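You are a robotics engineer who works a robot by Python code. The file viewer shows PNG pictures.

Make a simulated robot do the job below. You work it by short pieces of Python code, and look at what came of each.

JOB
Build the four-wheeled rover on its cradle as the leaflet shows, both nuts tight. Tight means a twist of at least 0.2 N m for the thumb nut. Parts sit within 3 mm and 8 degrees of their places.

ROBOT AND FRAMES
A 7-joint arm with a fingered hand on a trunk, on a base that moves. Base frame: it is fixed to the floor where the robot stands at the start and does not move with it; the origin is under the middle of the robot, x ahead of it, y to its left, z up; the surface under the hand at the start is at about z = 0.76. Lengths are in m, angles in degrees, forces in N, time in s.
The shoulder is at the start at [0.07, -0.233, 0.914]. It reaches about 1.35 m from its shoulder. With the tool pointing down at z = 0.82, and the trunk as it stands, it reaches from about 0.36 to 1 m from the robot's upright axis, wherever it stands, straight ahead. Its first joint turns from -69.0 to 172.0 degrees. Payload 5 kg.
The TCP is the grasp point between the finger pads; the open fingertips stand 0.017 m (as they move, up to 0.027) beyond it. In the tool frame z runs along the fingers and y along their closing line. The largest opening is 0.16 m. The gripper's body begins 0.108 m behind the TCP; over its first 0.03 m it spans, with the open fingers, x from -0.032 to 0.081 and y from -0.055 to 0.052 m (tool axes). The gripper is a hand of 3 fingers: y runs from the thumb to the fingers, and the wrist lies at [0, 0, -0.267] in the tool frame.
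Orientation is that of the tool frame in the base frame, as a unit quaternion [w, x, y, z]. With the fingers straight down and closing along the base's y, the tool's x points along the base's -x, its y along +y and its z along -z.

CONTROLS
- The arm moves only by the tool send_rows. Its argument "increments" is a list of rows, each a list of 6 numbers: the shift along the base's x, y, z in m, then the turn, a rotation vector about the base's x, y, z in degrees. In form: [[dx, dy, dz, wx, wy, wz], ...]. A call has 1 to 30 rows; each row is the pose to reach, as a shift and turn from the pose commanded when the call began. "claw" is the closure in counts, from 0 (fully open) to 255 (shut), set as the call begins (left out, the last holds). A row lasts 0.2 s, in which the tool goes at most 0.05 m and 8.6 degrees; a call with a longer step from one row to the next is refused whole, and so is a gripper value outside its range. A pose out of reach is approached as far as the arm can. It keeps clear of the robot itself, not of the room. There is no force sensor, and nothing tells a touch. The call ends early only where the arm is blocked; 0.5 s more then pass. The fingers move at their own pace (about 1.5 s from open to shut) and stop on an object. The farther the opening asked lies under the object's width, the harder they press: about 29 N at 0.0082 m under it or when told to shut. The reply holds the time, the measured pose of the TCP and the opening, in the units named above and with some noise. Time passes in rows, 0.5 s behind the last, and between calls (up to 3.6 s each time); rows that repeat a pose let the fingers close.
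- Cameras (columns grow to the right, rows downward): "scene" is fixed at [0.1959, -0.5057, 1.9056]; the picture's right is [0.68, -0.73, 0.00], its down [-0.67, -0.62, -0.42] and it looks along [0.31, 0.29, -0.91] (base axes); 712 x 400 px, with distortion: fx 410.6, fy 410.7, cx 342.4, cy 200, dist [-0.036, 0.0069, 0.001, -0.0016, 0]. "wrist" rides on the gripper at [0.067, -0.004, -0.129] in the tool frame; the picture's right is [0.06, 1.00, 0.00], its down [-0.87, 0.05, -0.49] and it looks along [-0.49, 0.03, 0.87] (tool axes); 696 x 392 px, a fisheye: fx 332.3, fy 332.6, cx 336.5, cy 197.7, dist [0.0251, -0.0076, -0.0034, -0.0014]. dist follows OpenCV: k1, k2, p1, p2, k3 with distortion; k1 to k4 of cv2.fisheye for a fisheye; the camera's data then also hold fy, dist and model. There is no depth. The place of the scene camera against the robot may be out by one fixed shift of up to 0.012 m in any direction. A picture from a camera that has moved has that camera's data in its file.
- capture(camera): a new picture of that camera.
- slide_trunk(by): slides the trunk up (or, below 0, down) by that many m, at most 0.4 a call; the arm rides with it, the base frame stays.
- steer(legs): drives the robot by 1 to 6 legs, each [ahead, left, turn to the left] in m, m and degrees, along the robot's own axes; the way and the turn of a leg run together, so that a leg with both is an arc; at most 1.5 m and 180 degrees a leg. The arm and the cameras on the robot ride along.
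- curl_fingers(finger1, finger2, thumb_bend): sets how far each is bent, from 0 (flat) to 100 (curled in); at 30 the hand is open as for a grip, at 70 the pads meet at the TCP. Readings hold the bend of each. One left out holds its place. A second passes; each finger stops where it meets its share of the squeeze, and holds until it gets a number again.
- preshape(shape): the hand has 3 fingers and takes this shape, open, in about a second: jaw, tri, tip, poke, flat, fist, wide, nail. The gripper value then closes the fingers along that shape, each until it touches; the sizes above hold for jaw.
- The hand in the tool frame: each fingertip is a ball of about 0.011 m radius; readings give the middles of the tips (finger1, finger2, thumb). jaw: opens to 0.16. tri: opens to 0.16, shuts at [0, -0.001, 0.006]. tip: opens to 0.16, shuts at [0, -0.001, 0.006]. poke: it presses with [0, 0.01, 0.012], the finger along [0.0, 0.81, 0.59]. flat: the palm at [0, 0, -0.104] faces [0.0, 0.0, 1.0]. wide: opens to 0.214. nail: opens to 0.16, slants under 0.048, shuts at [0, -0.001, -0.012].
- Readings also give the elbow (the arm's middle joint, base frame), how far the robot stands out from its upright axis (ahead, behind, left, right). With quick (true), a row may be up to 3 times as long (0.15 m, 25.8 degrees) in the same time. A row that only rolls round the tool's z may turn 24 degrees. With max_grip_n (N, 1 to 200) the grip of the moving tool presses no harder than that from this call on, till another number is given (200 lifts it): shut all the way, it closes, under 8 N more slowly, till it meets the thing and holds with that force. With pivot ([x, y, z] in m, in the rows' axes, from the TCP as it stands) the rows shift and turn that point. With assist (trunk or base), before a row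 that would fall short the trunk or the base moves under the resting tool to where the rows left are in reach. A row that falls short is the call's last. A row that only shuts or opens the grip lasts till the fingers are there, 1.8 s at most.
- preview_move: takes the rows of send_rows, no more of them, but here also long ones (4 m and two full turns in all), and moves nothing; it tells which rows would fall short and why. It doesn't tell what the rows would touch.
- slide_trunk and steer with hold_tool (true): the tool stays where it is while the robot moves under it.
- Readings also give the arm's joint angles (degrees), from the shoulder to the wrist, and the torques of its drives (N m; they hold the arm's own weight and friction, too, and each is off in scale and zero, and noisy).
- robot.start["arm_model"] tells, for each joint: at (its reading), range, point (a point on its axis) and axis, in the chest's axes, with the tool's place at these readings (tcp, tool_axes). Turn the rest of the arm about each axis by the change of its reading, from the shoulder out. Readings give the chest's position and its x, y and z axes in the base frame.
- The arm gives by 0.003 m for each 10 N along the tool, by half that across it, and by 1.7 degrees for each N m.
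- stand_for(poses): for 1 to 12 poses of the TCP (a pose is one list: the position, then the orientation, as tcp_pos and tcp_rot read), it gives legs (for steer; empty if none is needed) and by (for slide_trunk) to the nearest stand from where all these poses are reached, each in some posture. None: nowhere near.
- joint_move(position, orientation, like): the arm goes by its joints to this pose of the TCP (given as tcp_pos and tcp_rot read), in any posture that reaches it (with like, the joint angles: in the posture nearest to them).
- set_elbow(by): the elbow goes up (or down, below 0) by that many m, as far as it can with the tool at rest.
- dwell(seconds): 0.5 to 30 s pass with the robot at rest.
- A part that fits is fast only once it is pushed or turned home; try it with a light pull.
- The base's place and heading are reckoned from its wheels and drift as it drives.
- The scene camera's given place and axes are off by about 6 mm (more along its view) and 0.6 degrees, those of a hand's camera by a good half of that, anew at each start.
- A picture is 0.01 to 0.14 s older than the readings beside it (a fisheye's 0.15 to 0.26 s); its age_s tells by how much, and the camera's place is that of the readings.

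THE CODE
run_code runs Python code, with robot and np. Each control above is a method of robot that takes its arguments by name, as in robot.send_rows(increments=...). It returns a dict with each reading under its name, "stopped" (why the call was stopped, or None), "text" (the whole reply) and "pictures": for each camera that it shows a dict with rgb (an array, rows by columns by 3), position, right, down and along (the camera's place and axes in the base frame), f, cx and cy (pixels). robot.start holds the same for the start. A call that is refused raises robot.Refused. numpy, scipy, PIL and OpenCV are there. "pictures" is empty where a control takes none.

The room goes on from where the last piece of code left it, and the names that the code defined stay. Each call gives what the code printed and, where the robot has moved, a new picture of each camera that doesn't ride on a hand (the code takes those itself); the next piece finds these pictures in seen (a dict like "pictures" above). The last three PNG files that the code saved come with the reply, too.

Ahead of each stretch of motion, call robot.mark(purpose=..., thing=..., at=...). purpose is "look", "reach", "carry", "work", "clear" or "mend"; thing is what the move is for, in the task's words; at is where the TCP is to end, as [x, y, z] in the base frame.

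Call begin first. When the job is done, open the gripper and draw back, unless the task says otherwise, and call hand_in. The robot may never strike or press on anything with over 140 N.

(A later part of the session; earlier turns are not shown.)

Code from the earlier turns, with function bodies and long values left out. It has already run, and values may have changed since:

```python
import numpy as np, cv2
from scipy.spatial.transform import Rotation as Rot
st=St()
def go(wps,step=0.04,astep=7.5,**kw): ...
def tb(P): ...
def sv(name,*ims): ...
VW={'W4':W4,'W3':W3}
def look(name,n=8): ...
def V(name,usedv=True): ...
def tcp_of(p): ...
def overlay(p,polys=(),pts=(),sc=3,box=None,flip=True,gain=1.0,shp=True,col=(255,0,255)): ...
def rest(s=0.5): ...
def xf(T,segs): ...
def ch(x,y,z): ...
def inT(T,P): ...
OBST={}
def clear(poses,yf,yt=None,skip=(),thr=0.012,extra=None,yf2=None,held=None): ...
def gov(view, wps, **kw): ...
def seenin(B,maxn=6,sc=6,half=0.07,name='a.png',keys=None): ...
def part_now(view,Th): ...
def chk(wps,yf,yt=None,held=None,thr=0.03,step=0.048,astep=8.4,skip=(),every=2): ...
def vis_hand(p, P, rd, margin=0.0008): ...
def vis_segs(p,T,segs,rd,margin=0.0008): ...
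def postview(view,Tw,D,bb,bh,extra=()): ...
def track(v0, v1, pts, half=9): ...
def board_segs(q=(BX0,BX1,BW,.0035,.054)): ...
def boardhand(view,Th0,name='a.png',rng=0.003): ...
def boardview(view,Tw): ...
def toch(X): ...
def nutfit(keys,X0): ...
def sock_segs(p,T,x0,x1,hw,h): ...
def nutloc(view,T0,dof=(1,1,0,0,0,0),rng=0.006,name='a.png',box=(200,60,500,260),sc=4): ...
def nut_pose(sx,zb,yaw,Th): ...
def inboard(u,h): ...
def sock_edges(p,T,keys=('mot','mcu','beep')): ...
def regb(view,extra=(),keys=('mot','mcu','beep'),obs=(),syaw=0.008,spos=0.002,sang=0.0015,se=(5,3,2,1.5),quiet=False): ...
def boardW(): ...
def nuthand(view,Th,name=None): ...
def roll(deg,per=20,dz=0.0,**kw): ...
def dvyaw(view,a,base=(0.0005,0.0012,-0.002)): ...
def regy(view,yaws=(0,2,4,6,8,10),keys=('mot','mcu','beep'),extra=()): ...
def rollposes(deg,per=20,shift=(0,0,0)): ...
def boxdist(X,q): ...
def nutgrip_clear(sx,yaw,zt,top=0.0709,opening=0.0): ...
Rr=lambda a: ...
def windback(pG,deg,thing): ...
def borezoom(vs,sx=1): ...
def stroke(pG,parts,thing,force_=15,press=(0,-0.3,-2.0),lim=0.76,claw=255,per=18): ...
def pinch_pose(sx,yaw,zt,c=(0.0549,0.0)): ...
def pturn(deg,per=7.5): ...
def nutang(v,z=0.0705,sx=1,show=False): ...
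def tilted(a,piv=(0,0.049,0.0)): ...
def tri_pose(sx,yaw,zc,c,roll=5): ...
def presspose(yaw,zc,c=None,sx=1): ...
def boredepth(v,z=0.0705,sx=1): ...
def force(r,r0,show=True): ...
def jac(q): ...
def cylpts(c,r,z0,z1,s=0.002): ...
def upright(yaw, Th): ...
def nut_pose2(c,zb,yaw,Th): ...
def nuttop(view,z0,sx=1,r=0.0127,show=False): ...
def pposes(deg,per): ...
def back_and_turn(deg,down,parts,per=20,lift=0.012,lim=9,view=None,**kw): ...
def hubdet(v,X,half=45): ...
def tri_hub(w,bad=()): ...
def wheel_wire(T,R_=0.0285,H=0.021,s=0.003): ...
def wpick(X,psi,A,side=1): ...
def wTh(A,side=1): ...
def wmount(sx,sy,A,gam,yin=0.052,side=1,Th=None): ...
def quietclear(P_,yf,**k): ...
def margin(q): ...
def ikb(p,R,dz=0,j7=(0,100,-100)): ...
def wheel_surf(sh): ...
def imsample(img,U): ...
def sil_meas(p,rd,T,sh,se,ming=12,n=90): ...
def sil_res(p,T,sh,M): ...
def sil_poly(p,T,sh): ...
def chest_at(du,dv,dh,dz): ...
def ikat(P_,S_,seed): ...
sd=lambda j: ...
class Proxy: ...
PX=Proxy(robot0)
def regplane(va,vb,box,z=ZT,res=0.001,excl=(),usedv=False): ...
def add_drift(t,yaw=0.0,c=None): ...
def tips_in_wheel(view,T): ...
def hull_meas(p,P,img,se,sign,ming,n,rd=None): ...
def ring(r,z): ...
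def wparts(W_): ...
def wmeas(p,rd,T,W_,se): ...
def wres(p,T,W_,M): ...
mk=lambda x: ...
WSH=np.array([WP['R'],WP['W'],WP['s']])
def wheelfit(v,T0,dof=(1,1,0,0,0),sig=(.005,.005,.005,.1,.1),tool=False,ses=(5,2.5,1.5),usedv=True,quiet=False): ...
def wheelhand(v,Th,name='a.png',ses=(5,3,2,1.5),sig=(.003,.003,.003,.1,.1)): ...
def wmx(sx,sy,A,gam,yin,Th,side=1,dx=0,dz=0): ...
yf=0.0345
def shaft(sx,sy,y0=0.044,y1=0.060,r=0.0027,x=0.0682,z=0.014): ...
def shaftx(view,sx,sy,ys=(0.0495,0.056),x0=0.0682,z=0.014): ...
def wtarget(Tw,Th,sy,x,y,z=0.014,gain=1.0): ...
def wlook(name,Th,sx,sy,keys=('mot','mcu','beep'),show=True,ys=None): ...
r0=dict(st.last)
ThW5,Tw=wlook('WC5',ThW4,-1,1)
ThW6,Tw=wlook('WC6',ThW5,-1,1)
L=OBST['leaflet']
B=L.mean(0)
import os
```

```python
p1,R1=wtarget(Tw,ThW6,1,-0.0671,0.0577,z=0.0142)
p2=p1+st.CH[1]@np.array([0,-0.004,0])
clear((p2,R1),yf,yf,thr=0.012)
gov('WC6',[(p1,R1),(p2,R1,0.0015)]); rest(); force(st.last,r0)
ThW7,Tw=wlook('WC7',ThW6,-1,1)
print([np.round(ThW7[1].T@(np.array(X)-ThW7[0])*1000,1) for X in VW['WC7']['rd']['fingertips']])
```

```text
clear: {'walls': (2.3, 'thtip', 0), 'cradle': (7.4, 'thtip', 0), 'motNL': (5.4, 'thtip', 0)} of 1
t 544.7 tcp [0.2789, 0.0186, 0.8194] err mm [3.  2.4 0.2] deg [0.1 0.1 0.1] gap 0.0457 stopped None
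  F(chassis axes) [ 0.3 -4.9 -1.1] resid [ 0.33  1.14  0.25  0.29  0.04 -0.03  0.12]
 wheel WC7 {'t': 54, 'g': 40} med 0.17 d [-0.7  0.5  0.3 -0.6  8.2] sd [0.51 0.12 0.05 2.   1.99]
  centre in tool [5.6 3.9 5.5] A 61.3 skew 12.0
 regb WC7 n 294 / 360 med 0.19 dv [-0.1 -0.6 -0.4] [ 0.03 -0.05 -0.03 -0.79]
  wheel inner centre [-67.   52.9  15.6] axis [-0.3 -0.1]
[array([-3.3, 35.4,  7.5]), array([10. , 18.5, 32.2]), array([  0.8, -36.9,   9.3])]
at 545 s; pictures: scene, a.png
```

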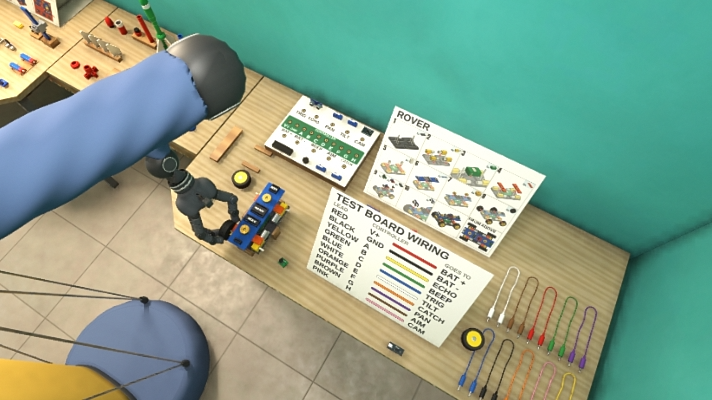

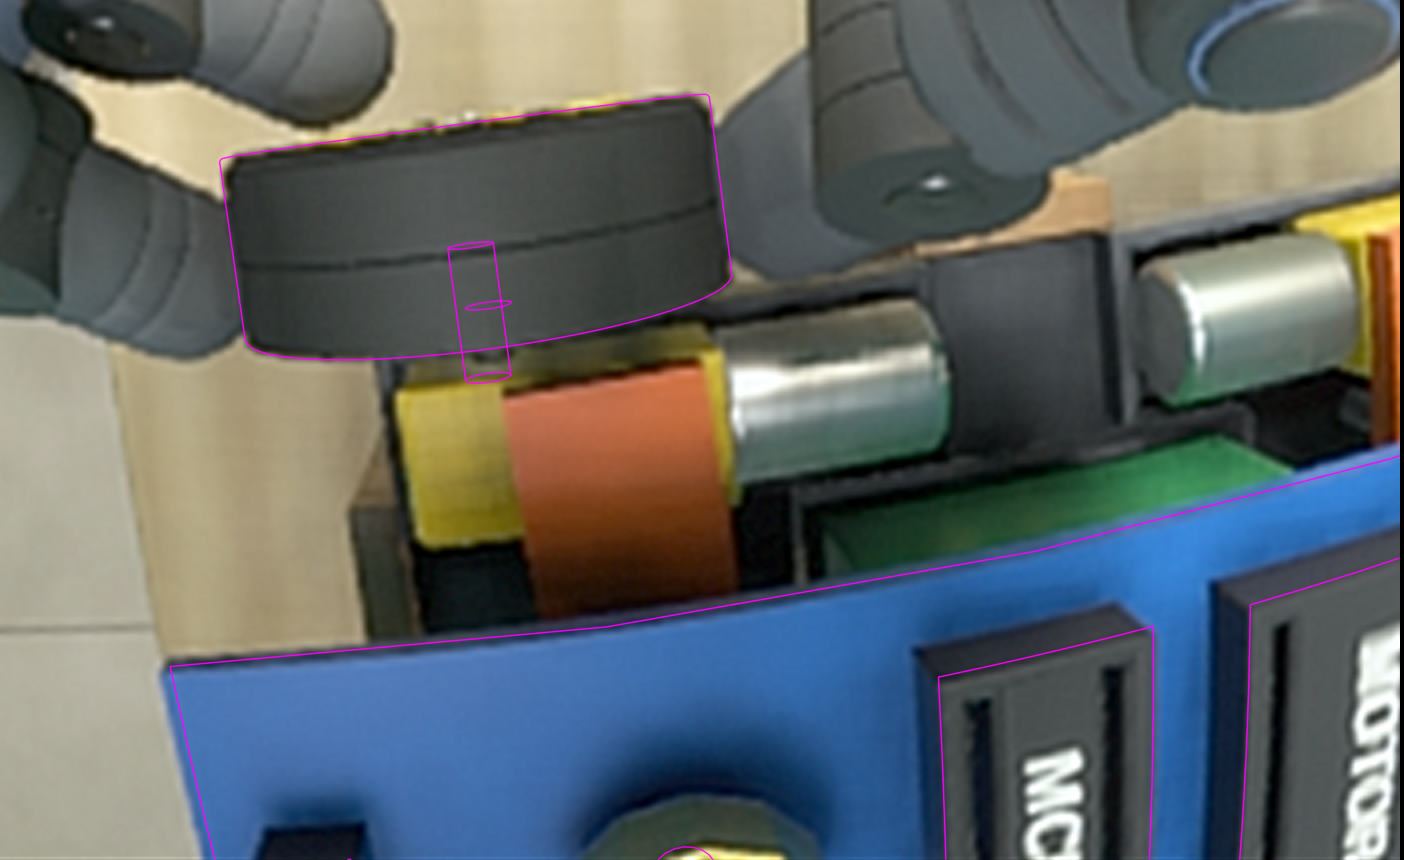

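```python
go([(st.p+st.CH[1]@np.array([0,-0.0026,-0.0005]),None,0.0013)]); rest(); force(st.last,r0)
ThW8,Tw=wlook('WC8',ThW7,-1,1)
print([np.round(ThW8[1].T@(np.array(X)-ThW8[0])*1000,1) for X in VW['WC8']['rd']['fingertips']])
```

```text
t 546.3 tcp [0.2792, 0.0182, 0.8192] err mm [2.7 4.6 0.5] deg [0.3 0.1 0.5] gap 0.046 stopped None
  F(chassis axes) [ -1.1 -10.1  -4.3] resid [ 0.72  1.14  0.06  0.33  0.06 -0.02  0.19]
 wheel WC8 {'t': 55, 'g': 40} med 0.18 d [ 0.2  0.3  0.3 -2.2 -1.2] sd [0.46 0.12 0.05 1.97 1.91]
  centre in tool [5.3 4.3 5.6] A 61.2 skew 12.2
 regb WC8 n 296 / 364 med 0.18 dv [-1.2 -1.4 -1.3] [ 0.02 -0.05 -0.03 -0.87]
  wheel inner centre [-66.8  52.8  15.2] axis [-0.6  0.1]
[array([-4. , 36.3,  8.3]), array([ 9.8, 18.2, 32. ]), array([  0.6, -37.2,   8.9])]
at 547 s; pictures: scene, a.png
```

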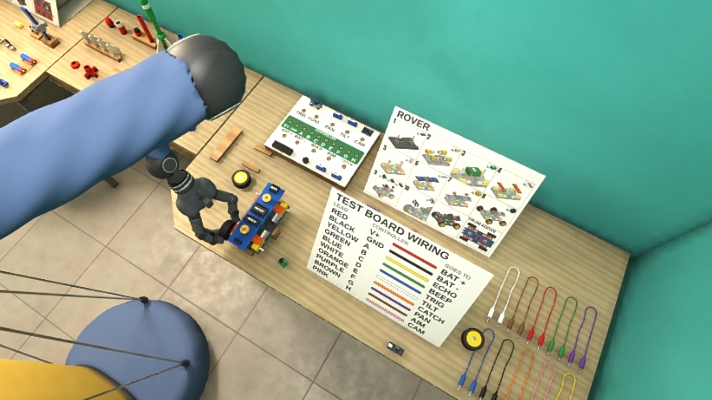

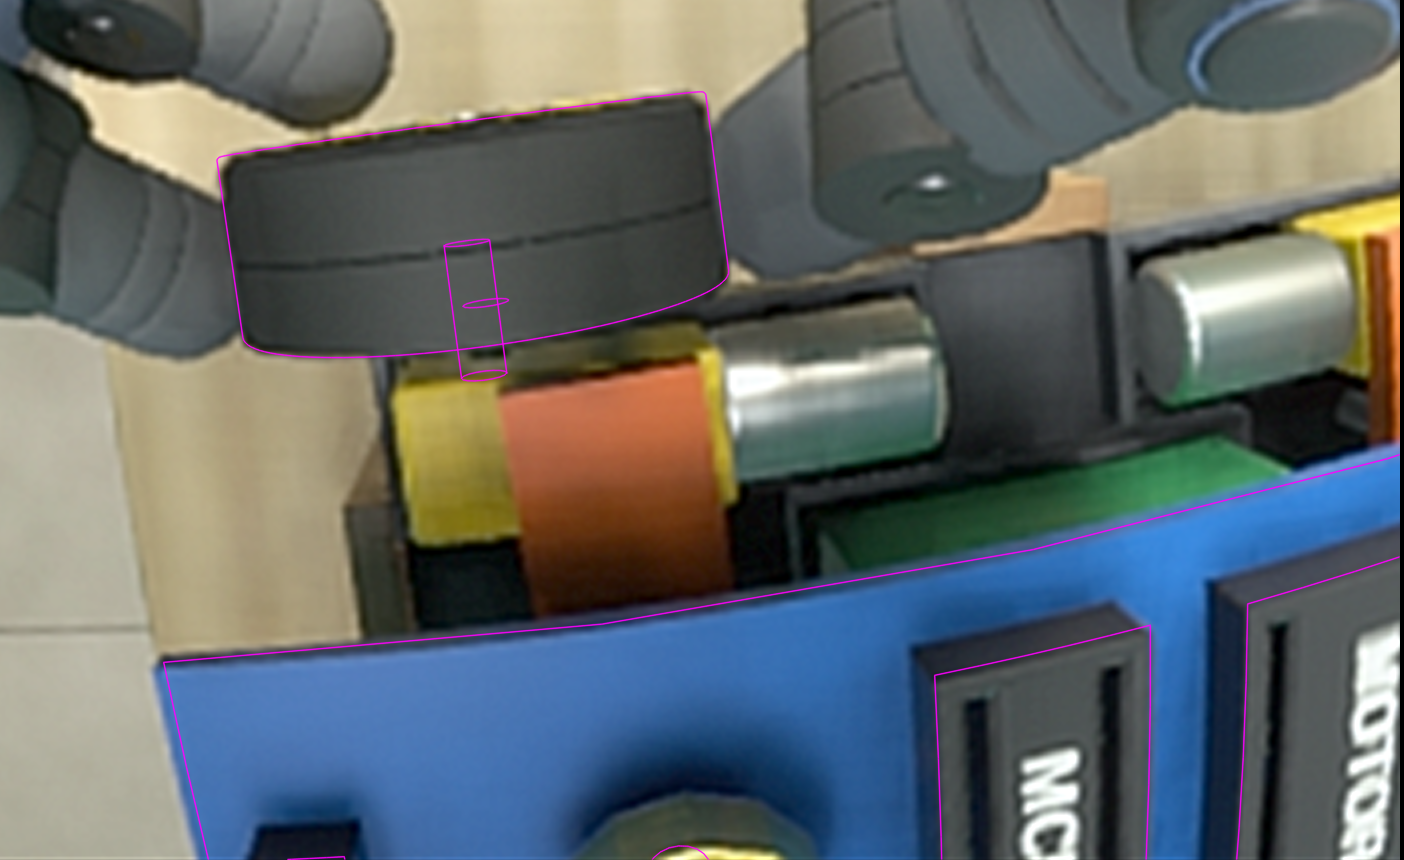

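```python
pH=st.p.copy()
go([(pH+st.CH[1]@np.array([0,-0.0015,0.0003]),None)]); rest(); force(st.last,r0)
look('WC9'); 
PX.mark(purpose='work',thing='wheel, light pull to check the fit',at=(pH+st.CH[1]@np.array([0,0.008,0.0005])).tolist())
go([(pH+st.CH[1]@np.array([0,0.008,0.0005]),None,0.0025)]); rest(); force(st.last,r0)
Th9=wheelhand('WC9',ThW8,name=None); t,Rv=tcp_of(V('WC9',False)); regb('WC9',xf((t,Rv),[inT(Th9,wheel_surf(WSH))]),spos=0.003); part_now('WC9',Th9)
ThW10,Tw=wlook('WC10',ThW8,-1,1)
```

```text
t 547.5 tcp [0.278, 0.0173, 0.8199] err mm [1.2 5.1 0.9] deg [0.7 0.1 0.7] gap 0.0452 stopped None
  F(chassis axes) [ -1.2 -15.6  -0.8] resid [0.66 1.09 0.18 0.06 0.06 0.03 0.38]
t 549.2 tcp [0.2771, 0.0211, 0.8193] err mm [ 2.3 -0.3  0.1] deg [ 0.1 -0.  -0.2] gap 0.0453 stopped None
  F(chassis axes) [ 0.4  1.5 -2.2] resid [-0.15  0.28  0.22 -0.07 -0.    0.01 -0.01]
 wheel WC9 {'t': 55, 'g': 40} med 0.18 d [-0.4  0.2  0.  -3.5  1.1] sd [0.51 0.13 0.05 1.97 1.98]
  centre in tool [5.5 4.5 5.2] A 61.3 skew 12.4
 regb WC9 n 294 / 358 med 0.2 dv [-0.9 -1.1 -0.8] [ 0.02 -0.05 -0.03 -0.74]
 part in chassis (array([-67. ,  52.5,  15.8]), array([-78.33,  88.24,  12.76]))
 wheel WC10 {'t': 64, 'g': 40} med 0.16 d [-0.1 -0.7 -0.6  5.9  3. ] sd [0.44 0.1  0.05 1.95 1.89]
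  centre in tool [5.7 3.5 5.7] A 61.4 skew 11.8
 regb WC10 n 267 / 333 med 0.31 dv [-1.1 -1.6 -0.6] [ 0.03 -0.05 -0.03 -0.76]
  wheel inner centre [-67.3  55.9  15.7] axis [ 0.2 -0.4]
at 550 s; pictures: scene, a.png
```

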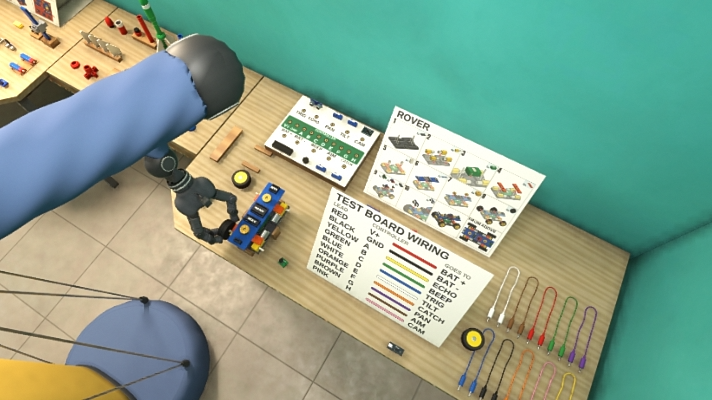

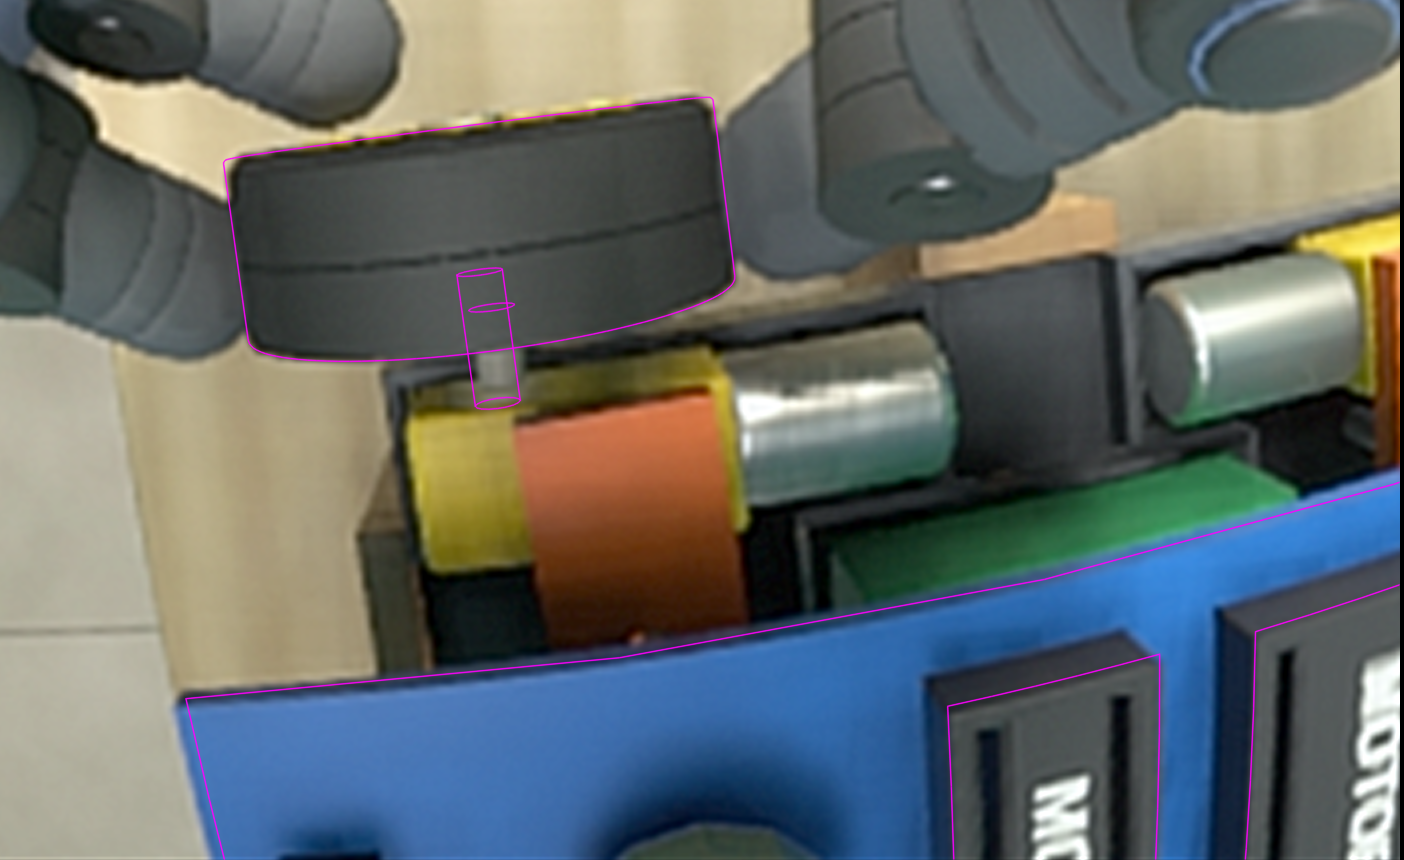

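```python
sv('a.png',overlay(V('P2'),sc=4,box=(0,100,400,300),gain=1.6))
sv('b.png',overlay(V('P5'),sc=4,box=(0,100,400,300),gain=1.6))
sv('c.png',overlay(V('WC6'),sc=8,box=(190,60,390,150),gain=2.0))
C=OBST['cradle']; Cc=(C-st.CH[0])@st.CH[1]*1000; print(Cc.min(0),Cc.max(0)); W_=(OBST['walls']-st.CH[0])@st.CH[1]*1000; print(W_.min(0),W_.max(0))
```

```text
[-90. -57. -40.] [90. 57.  4.]
[-83. -50.  -4.] [83.  50.   8.5]
at 550 s; pictures: a.png, b.png, c.png
```

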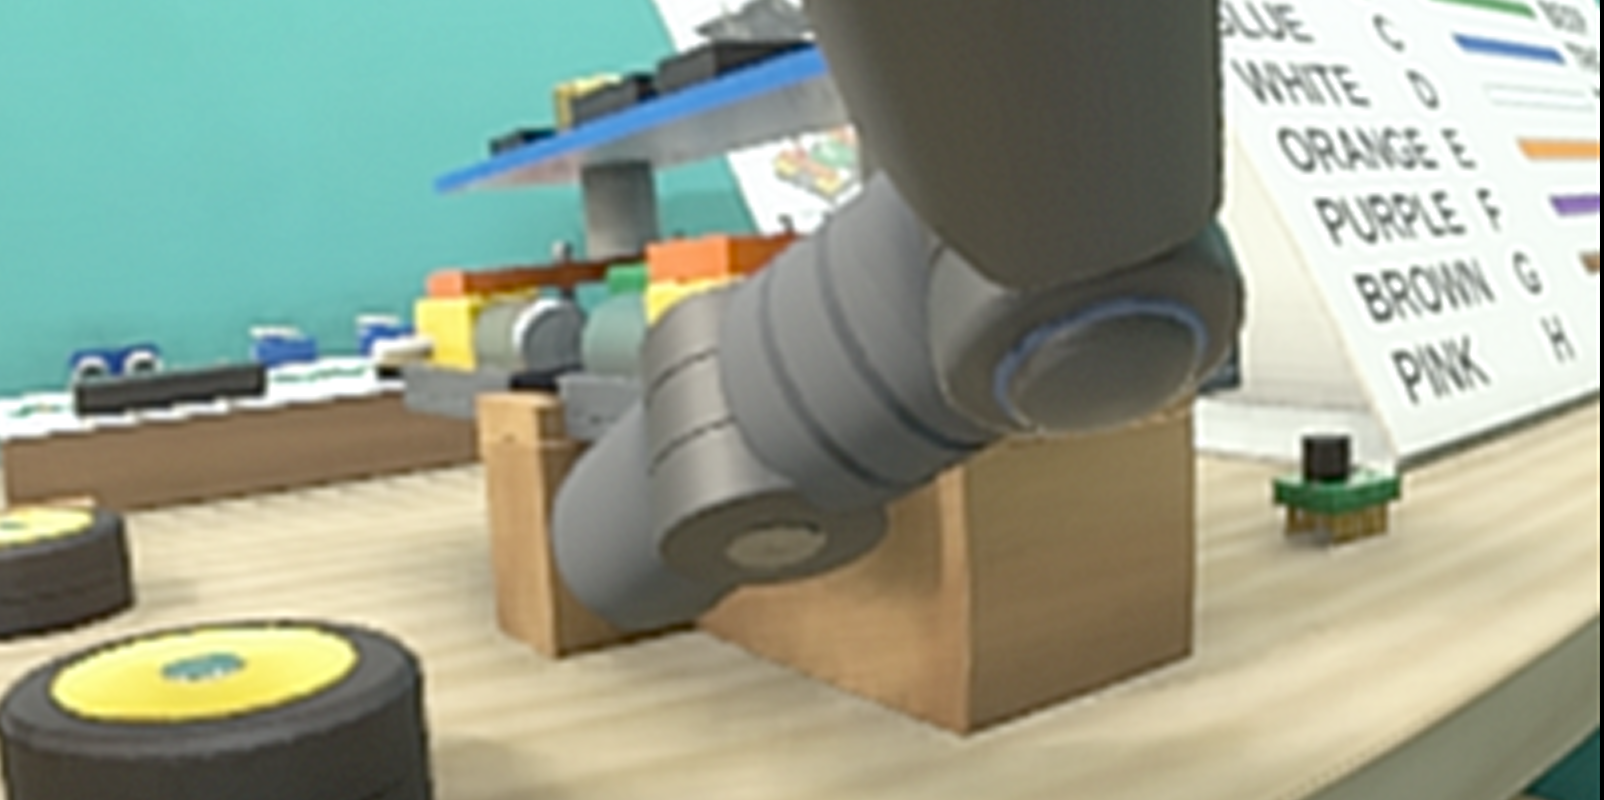

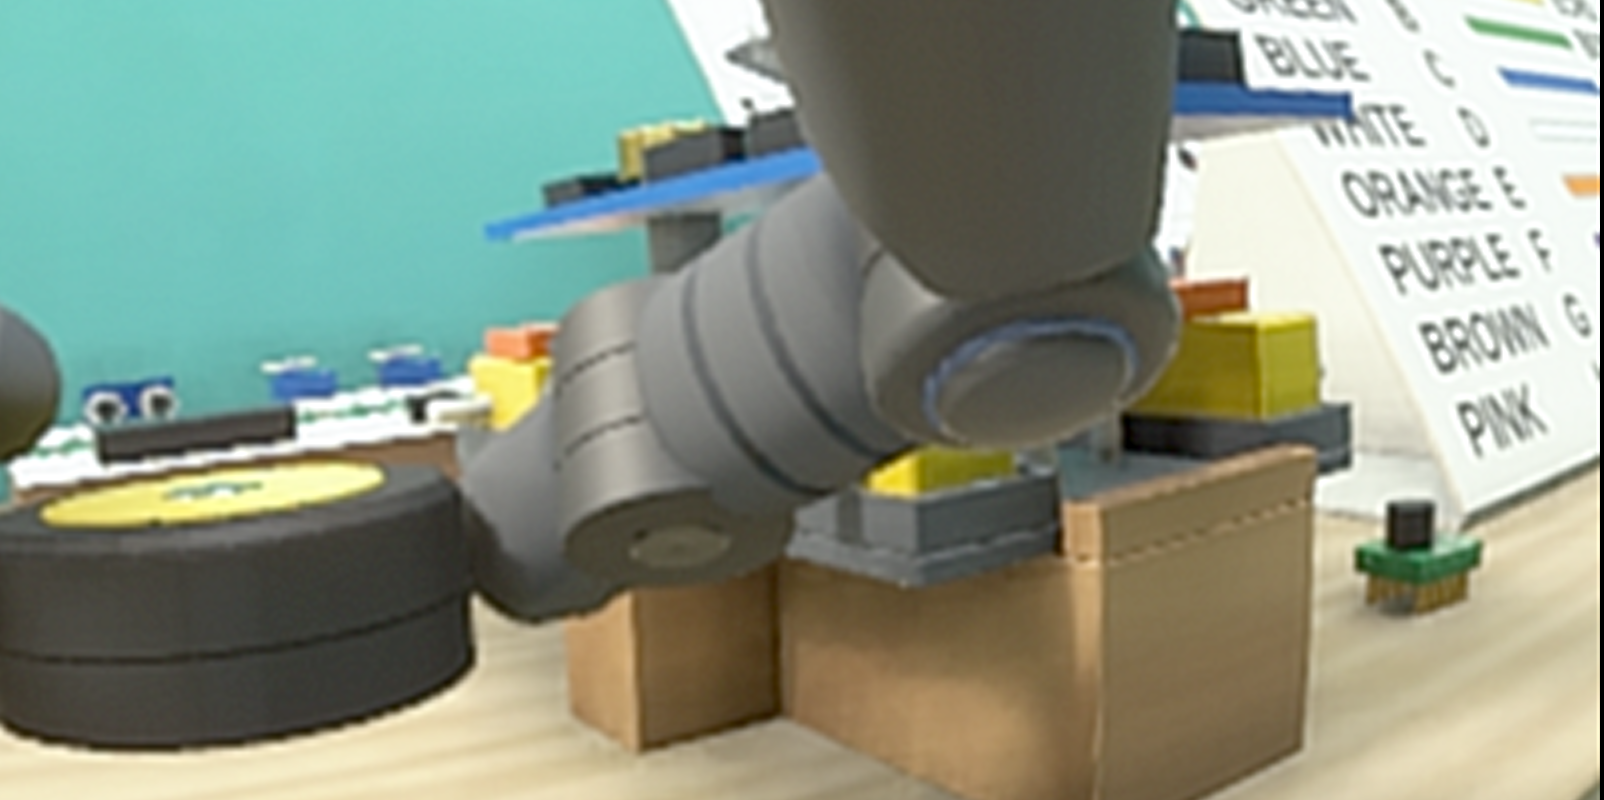

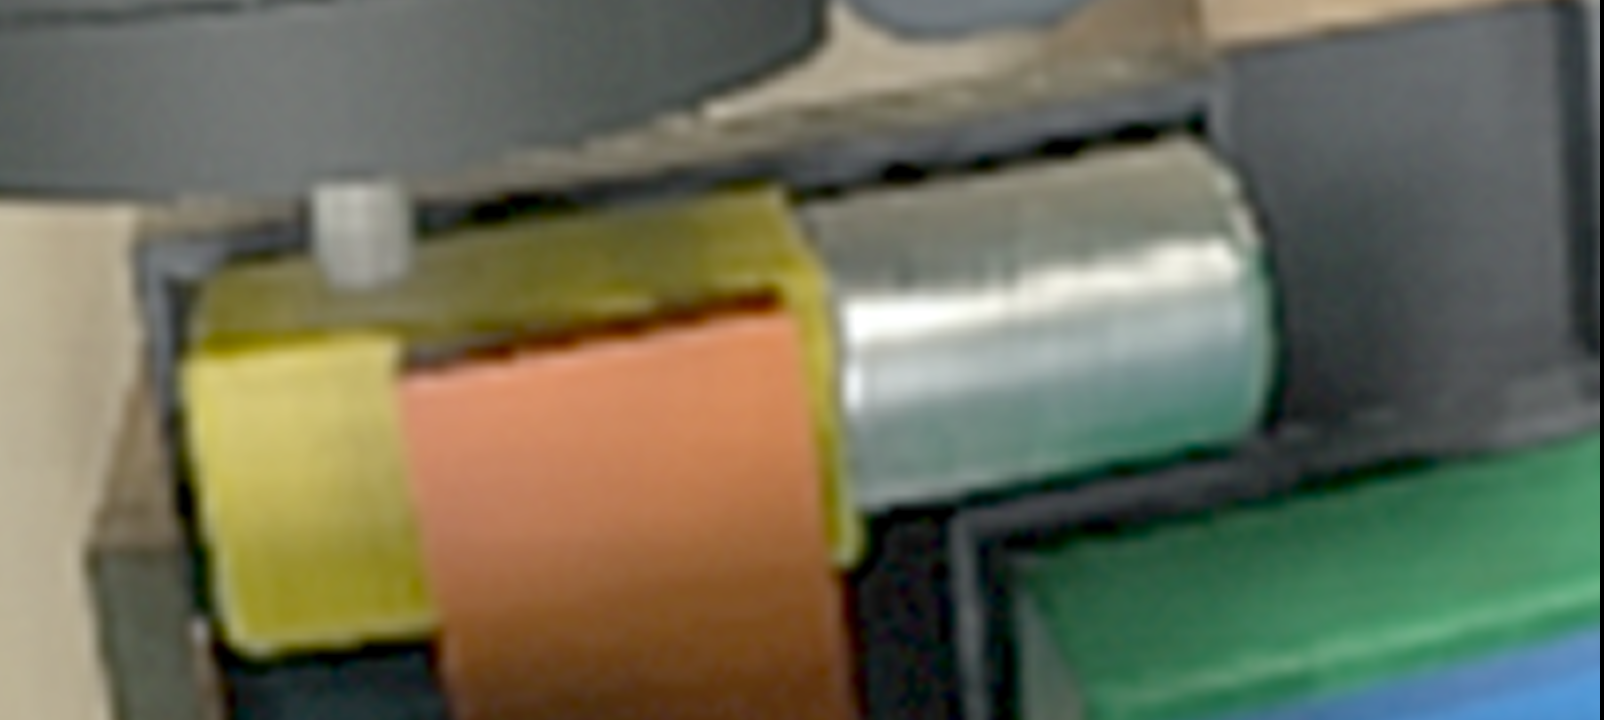

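```python
ims=[]
for v in ('D6','D7h','D8'):
    ims.append(overlay(V(v),sc=5,box=(260,235,390,375),gain=1.3))
sv('a.png',*ims)
sv('b.png',overlay(V('W1'),sc=12,box=(150,65,250,140),gain=1.2))
print([k for k in VW if k[0] in 'DFW' and '_' not in k])
```

```text
['W4', 'W3', 'W1', 'W0', 'D1', 'D2', 'D3', 'D3h', 'D4', 'D5', 'D6', 'D7', 'D7g', 'D7h', 'D8', 'D9', 'D10', 'D11', 'F1', 'F2', 'F3', 'F4', 'F5', 'F6', 'F7', 'F8', 'F9', 'WC1', 'WC2', 'WC3', 'WC4', 'WC5', 'WC6', 'WC7', 'WC8', 'WC9', 'WC10']
at 550 s; pictures: a.png, b.png
```

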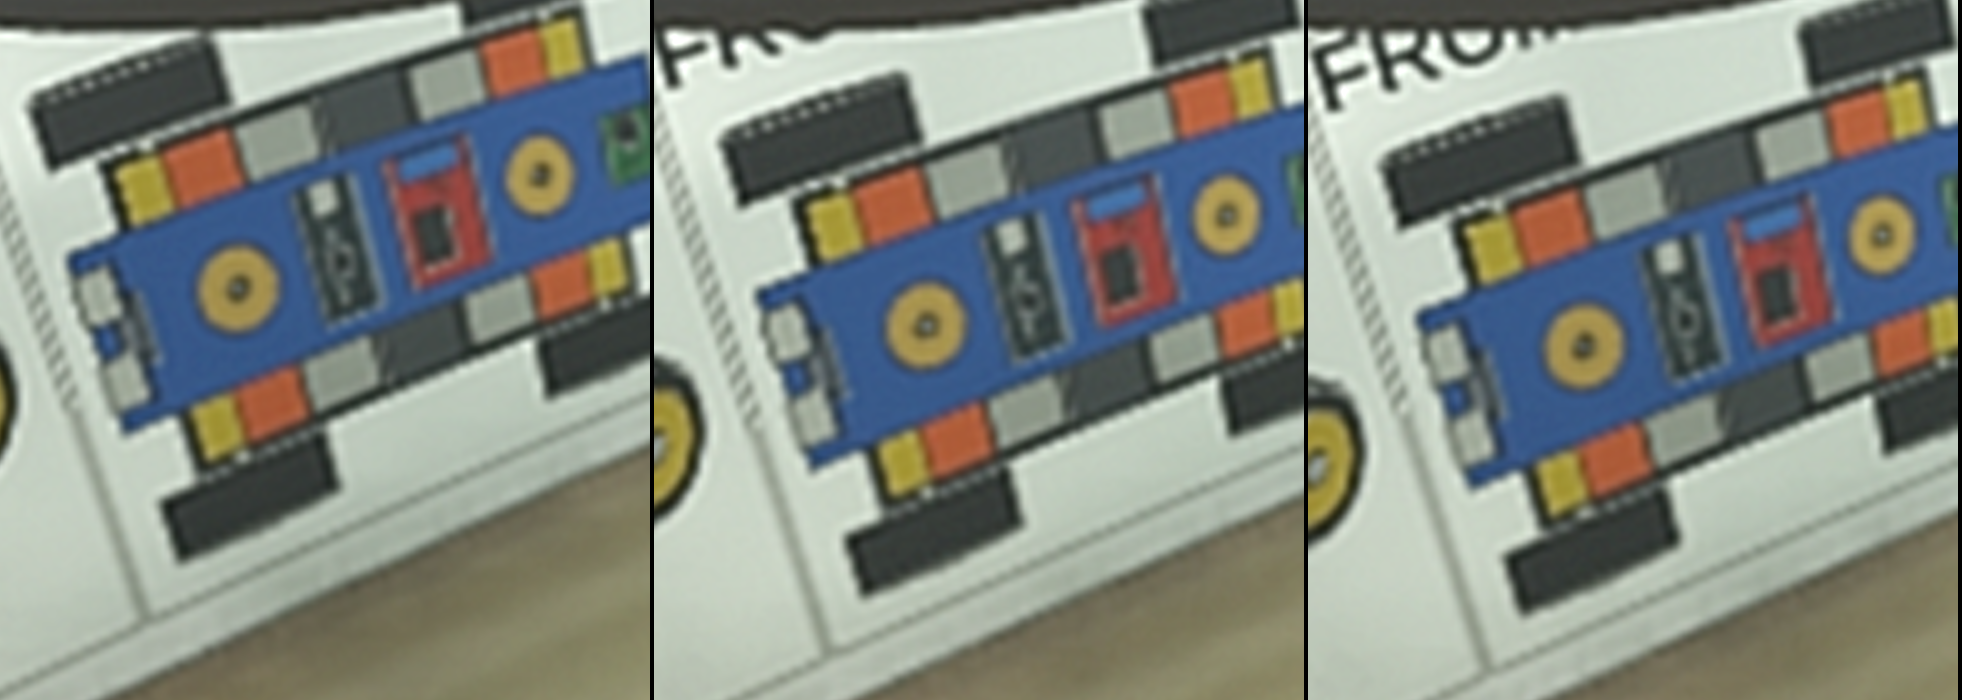

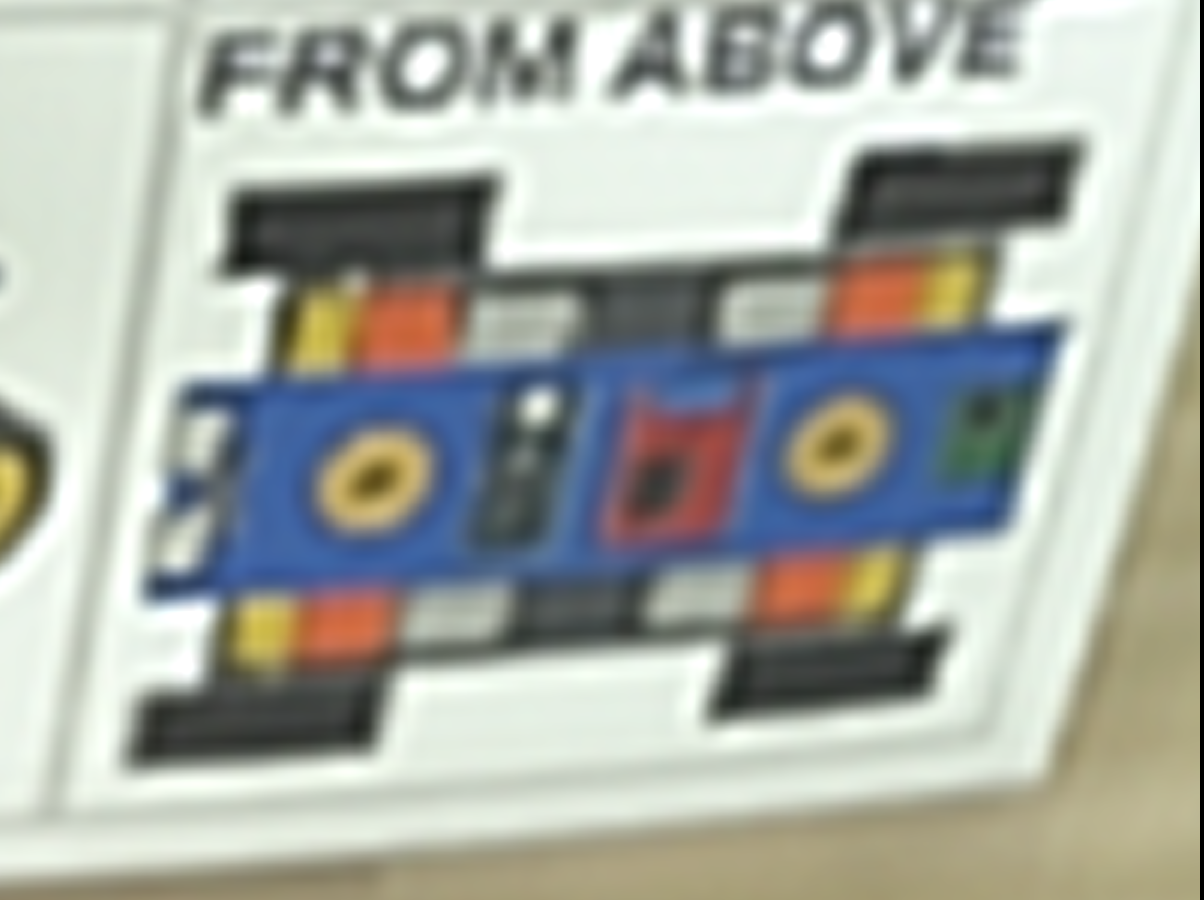

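```python
pt=pH+st.CH[1]@np.array([0,-0.0043,0.0003])
PX.mark(purpose='work',thing='wheel, pressed home on the left front shaft',at=pt.tolist())
go([(pH+st.CH[1]@np.array([0,0.001,0.0003]),None,0.0025),(pt,None,0.0018)]); rest(); force(st.last,r0)
ThW11,Tw=wlook('WC11',ThW8,-1,1)
print([np.round(ThW11[1].T@(np.array(X)-ThW11[0])*1000,1) for X in VW['WC11']['rd']['fingertips']])
```

```text
t 551.4 tcp [0.2763, 0.0178, 0.8201] err mm [-1.1  8.4  1.1] deg [0.7 0.3 0.7] gap 0.0453 stopped None
  F(chassis axes) [ -2.6 -19.1   1.1] resid [ 0.46  0.94  0.24 -0.05  0.04  0.04  0.5 ]
 wheel WC11 {'t': 54, 'g': 40} med 0.21 d [-0.5  0.1  0.3 -1.5  1.7] sd [0.56 0.14 0.05 2.2  2.06]
  centre in tool [5.3 4.4 5. ] A 61.3 skew 12.3
 regb WC11 n 298 / 360 med 0.18 dv [-0.7 -1.2 -1.1] [ 0.01 -0.05 -0.03 -0.81]
  wheel inner centre [-66.8  52.6  15.7] axis [-1.2  0.6]
[array([-2.7, 35.9,  8.1]), array([10.4, 16.9, 31.2]), array([  0.6, -38.2,   8.1])]
at 552 s; pictures: scene, a.png
```

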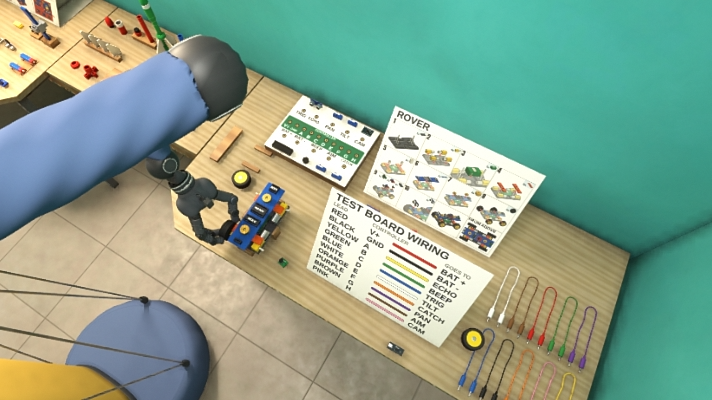

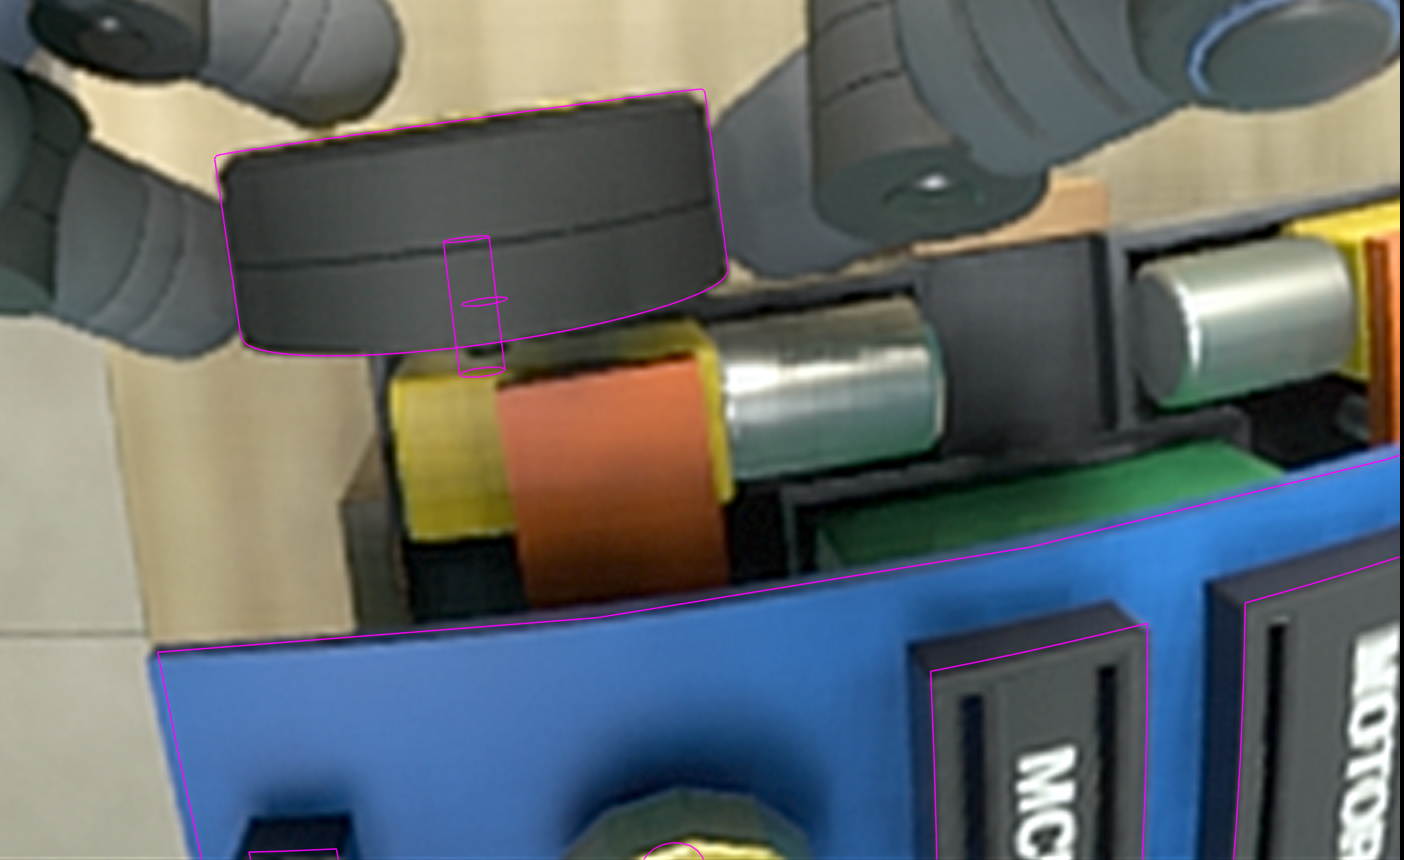

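```python
p=V('WC11'); t,Rv=tcp_of(p)
ft=[t+Rv@np.array(X) for X in VW['WC11']['rd']['fingertips']]
print([np.round(st.CH[1].T@(X-st.CH[0])*1000,1) for X in ft])
def sph_sil(p,c,r):
    d=c-p['position']; L=np.linalg.norm(d); d/=L; a=np.cross(d,[1,0,0]); a/=np.linalg.norm(a); b=np.cross(d,a); th=np.linspace(0,2*np.pi,33)
    return c-d*r*r/L+np.sqrt(r*r-r**4/L**2)*(np.cos(th)[:,None]*a+np.sin(th)[:,None]*b)
wl=[np.array([ch(-.083,.0494,z),ch(-.014,.0494,z)]) for z in(0.0085,-0.004)]
sv('a.png',overlay(p,[],sc=12,box=(215,115,325,175),gain=2.2))
sv('b.png',overlay(p,[sph_sil(p,ft[2],0.011)]+wl,sc=12,box=(215,115,325,175),gain=2.2))
```

```text
[array([-103. ,   59.9,   17.4]), array([-84.1,  83.6,   5.1]), array([-28.8,  61.6,  16.4])]
at 552 s; pictures: a.png, b.png
```

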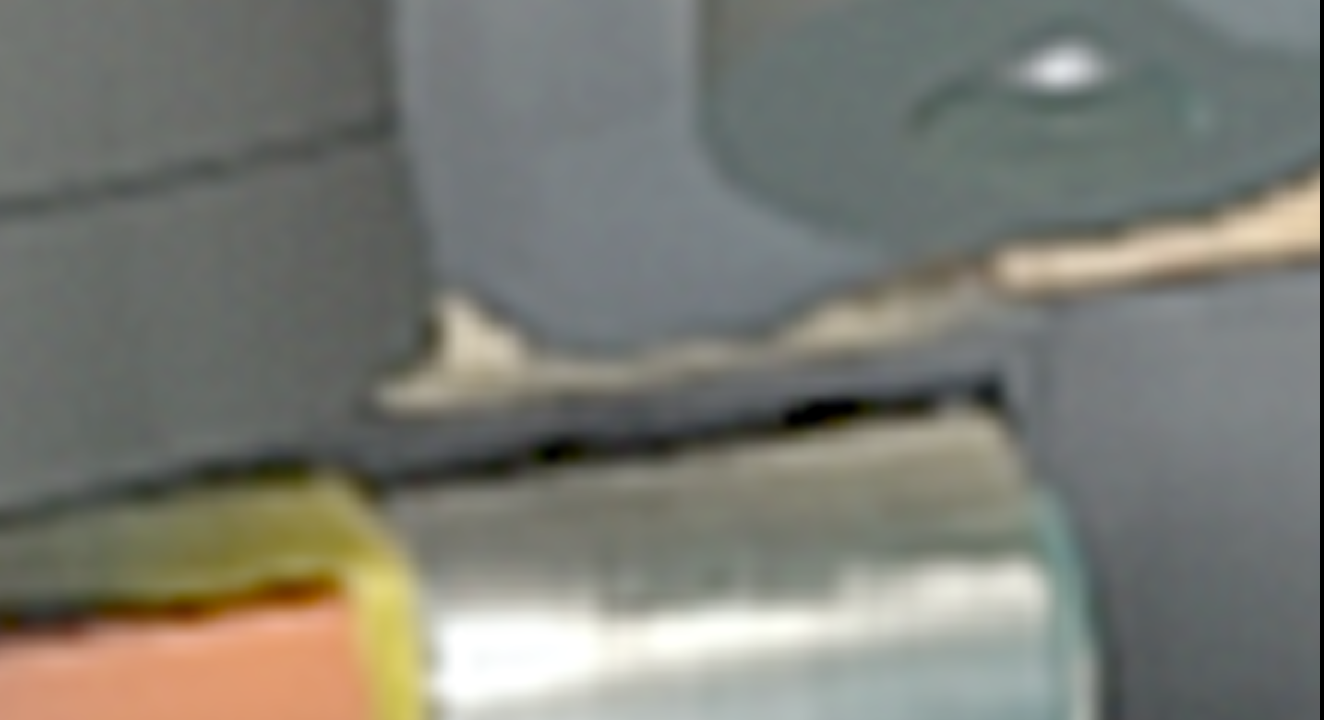

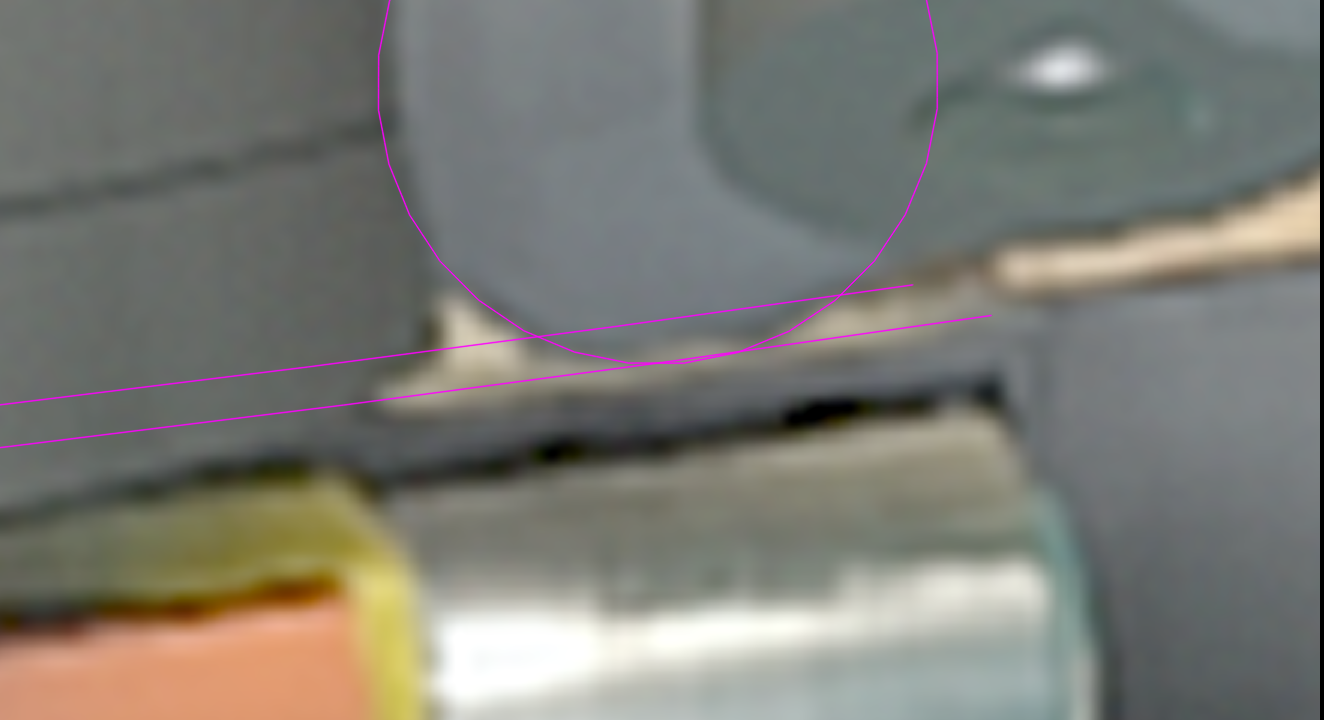

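```python
def spin(p,R,Th,deg):
    c=p+R@Th[0]; Q=Rot.from_rotvec(st.CH[1][:,1]*np.radians(-deg)).as_matrix(); return c-Q@R@Th[0],Q@R
pU=pH+st.CH[1]@np.array([0,0.0055,0.0004]); ThX=(ThW8[0]+ThW8[1]@np.array([0,0,0.0]),ThW8[1])
w=[(pU,st.R,0.004)]+[spin(pU,st.R,ThX,a) for a in (6,12,17)]
pS,RS=w[-1]
P_=chk(w+[(pS+st.CH[1]@np.array([0,-0.004,0]),RS)],0.0375,0.036,thr=0.012,every=1)
for q in P_[-2:]: clear(q,0.0375,0.036,thr=0.012)
print(np.round(st.CH[1].T@(pS+RS@np.array([0,-.035,.005])-st.CH[0])*1000,1))
```

```text
clear: {'walls': (-2.4, 'thtip', 0), 'cradle': (7.5, 'thtip', 0), 'motNL': (-1.3, 'thtip', 0), 'barN': (5.5, 'thtip', 6)} of 7
  arm (0.323, True, 9, -18) ok True J7 [9, 10, 10, 16, 22, 28, 28, 28]
every row is in reach
fingertips at the last pose, as now bent (base frame): [[0.243, -0.007, 0.808], [0.259, 0.022, 0.802], [0.311, 0.011, 0.828]]
  clear: {'walls': (11.1, 'thtip', 0), 'motNL': (8.4, 'thtip', 0), 'barN': (8.5, 'thtip', 0)} of 1
  clear: {'walls': (9.2, 'thtip', 0), 'motNL': (5.0, 'thtip', 0), 'barN': (5.5, 'thtip', 0)} of 1
[-31.7  62.5  27.1]
at 552 s; pictures: scene
```

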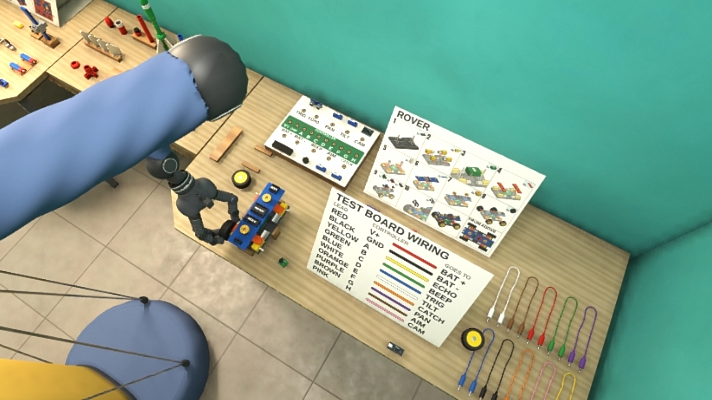

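```python
PX.mark(purpose='mend',thing='wheel, rolled on its shaft so that the thumb clears the wall',at=pS.tolist())
go(w); rest(); force(st.last,r0)
ThW12,Tw=wlook('WC12',ThW8,-1,1)
```

```text
t 553.5 tcp [0.2772, 0.0195, 0.8207] err mm [2.8 0.7 0.1] deg [ 0.1 -0.  -0.1] gap 0.045 stopped None
  F(chassis axes) [ 0.8  0.7 -3.9] resid [-1.87  0.09 -0.86  1.32 -0.05 -0.39  0.04]
 wheel WC12 {'t': 50, 'g': 40} med 0.23 d [-2.  -0.3  0.2 -3.6  8. ] sd [0.57 0.16 0.05 2.27 1.98]
  centre in tool [6.1 4.  3.7] A 61.7 skew 12.4
 regb WC12 n 349 / 405 med 0.26 dv [ 0.3 -0.7 -2.5] [ 0.01 -0.07 -0.03 -0.78]
  wheel inner centre [-66.7  54.2  16.2] axis [-0.2 -0.9]
at 554 s; pictures: scene, a.png
```

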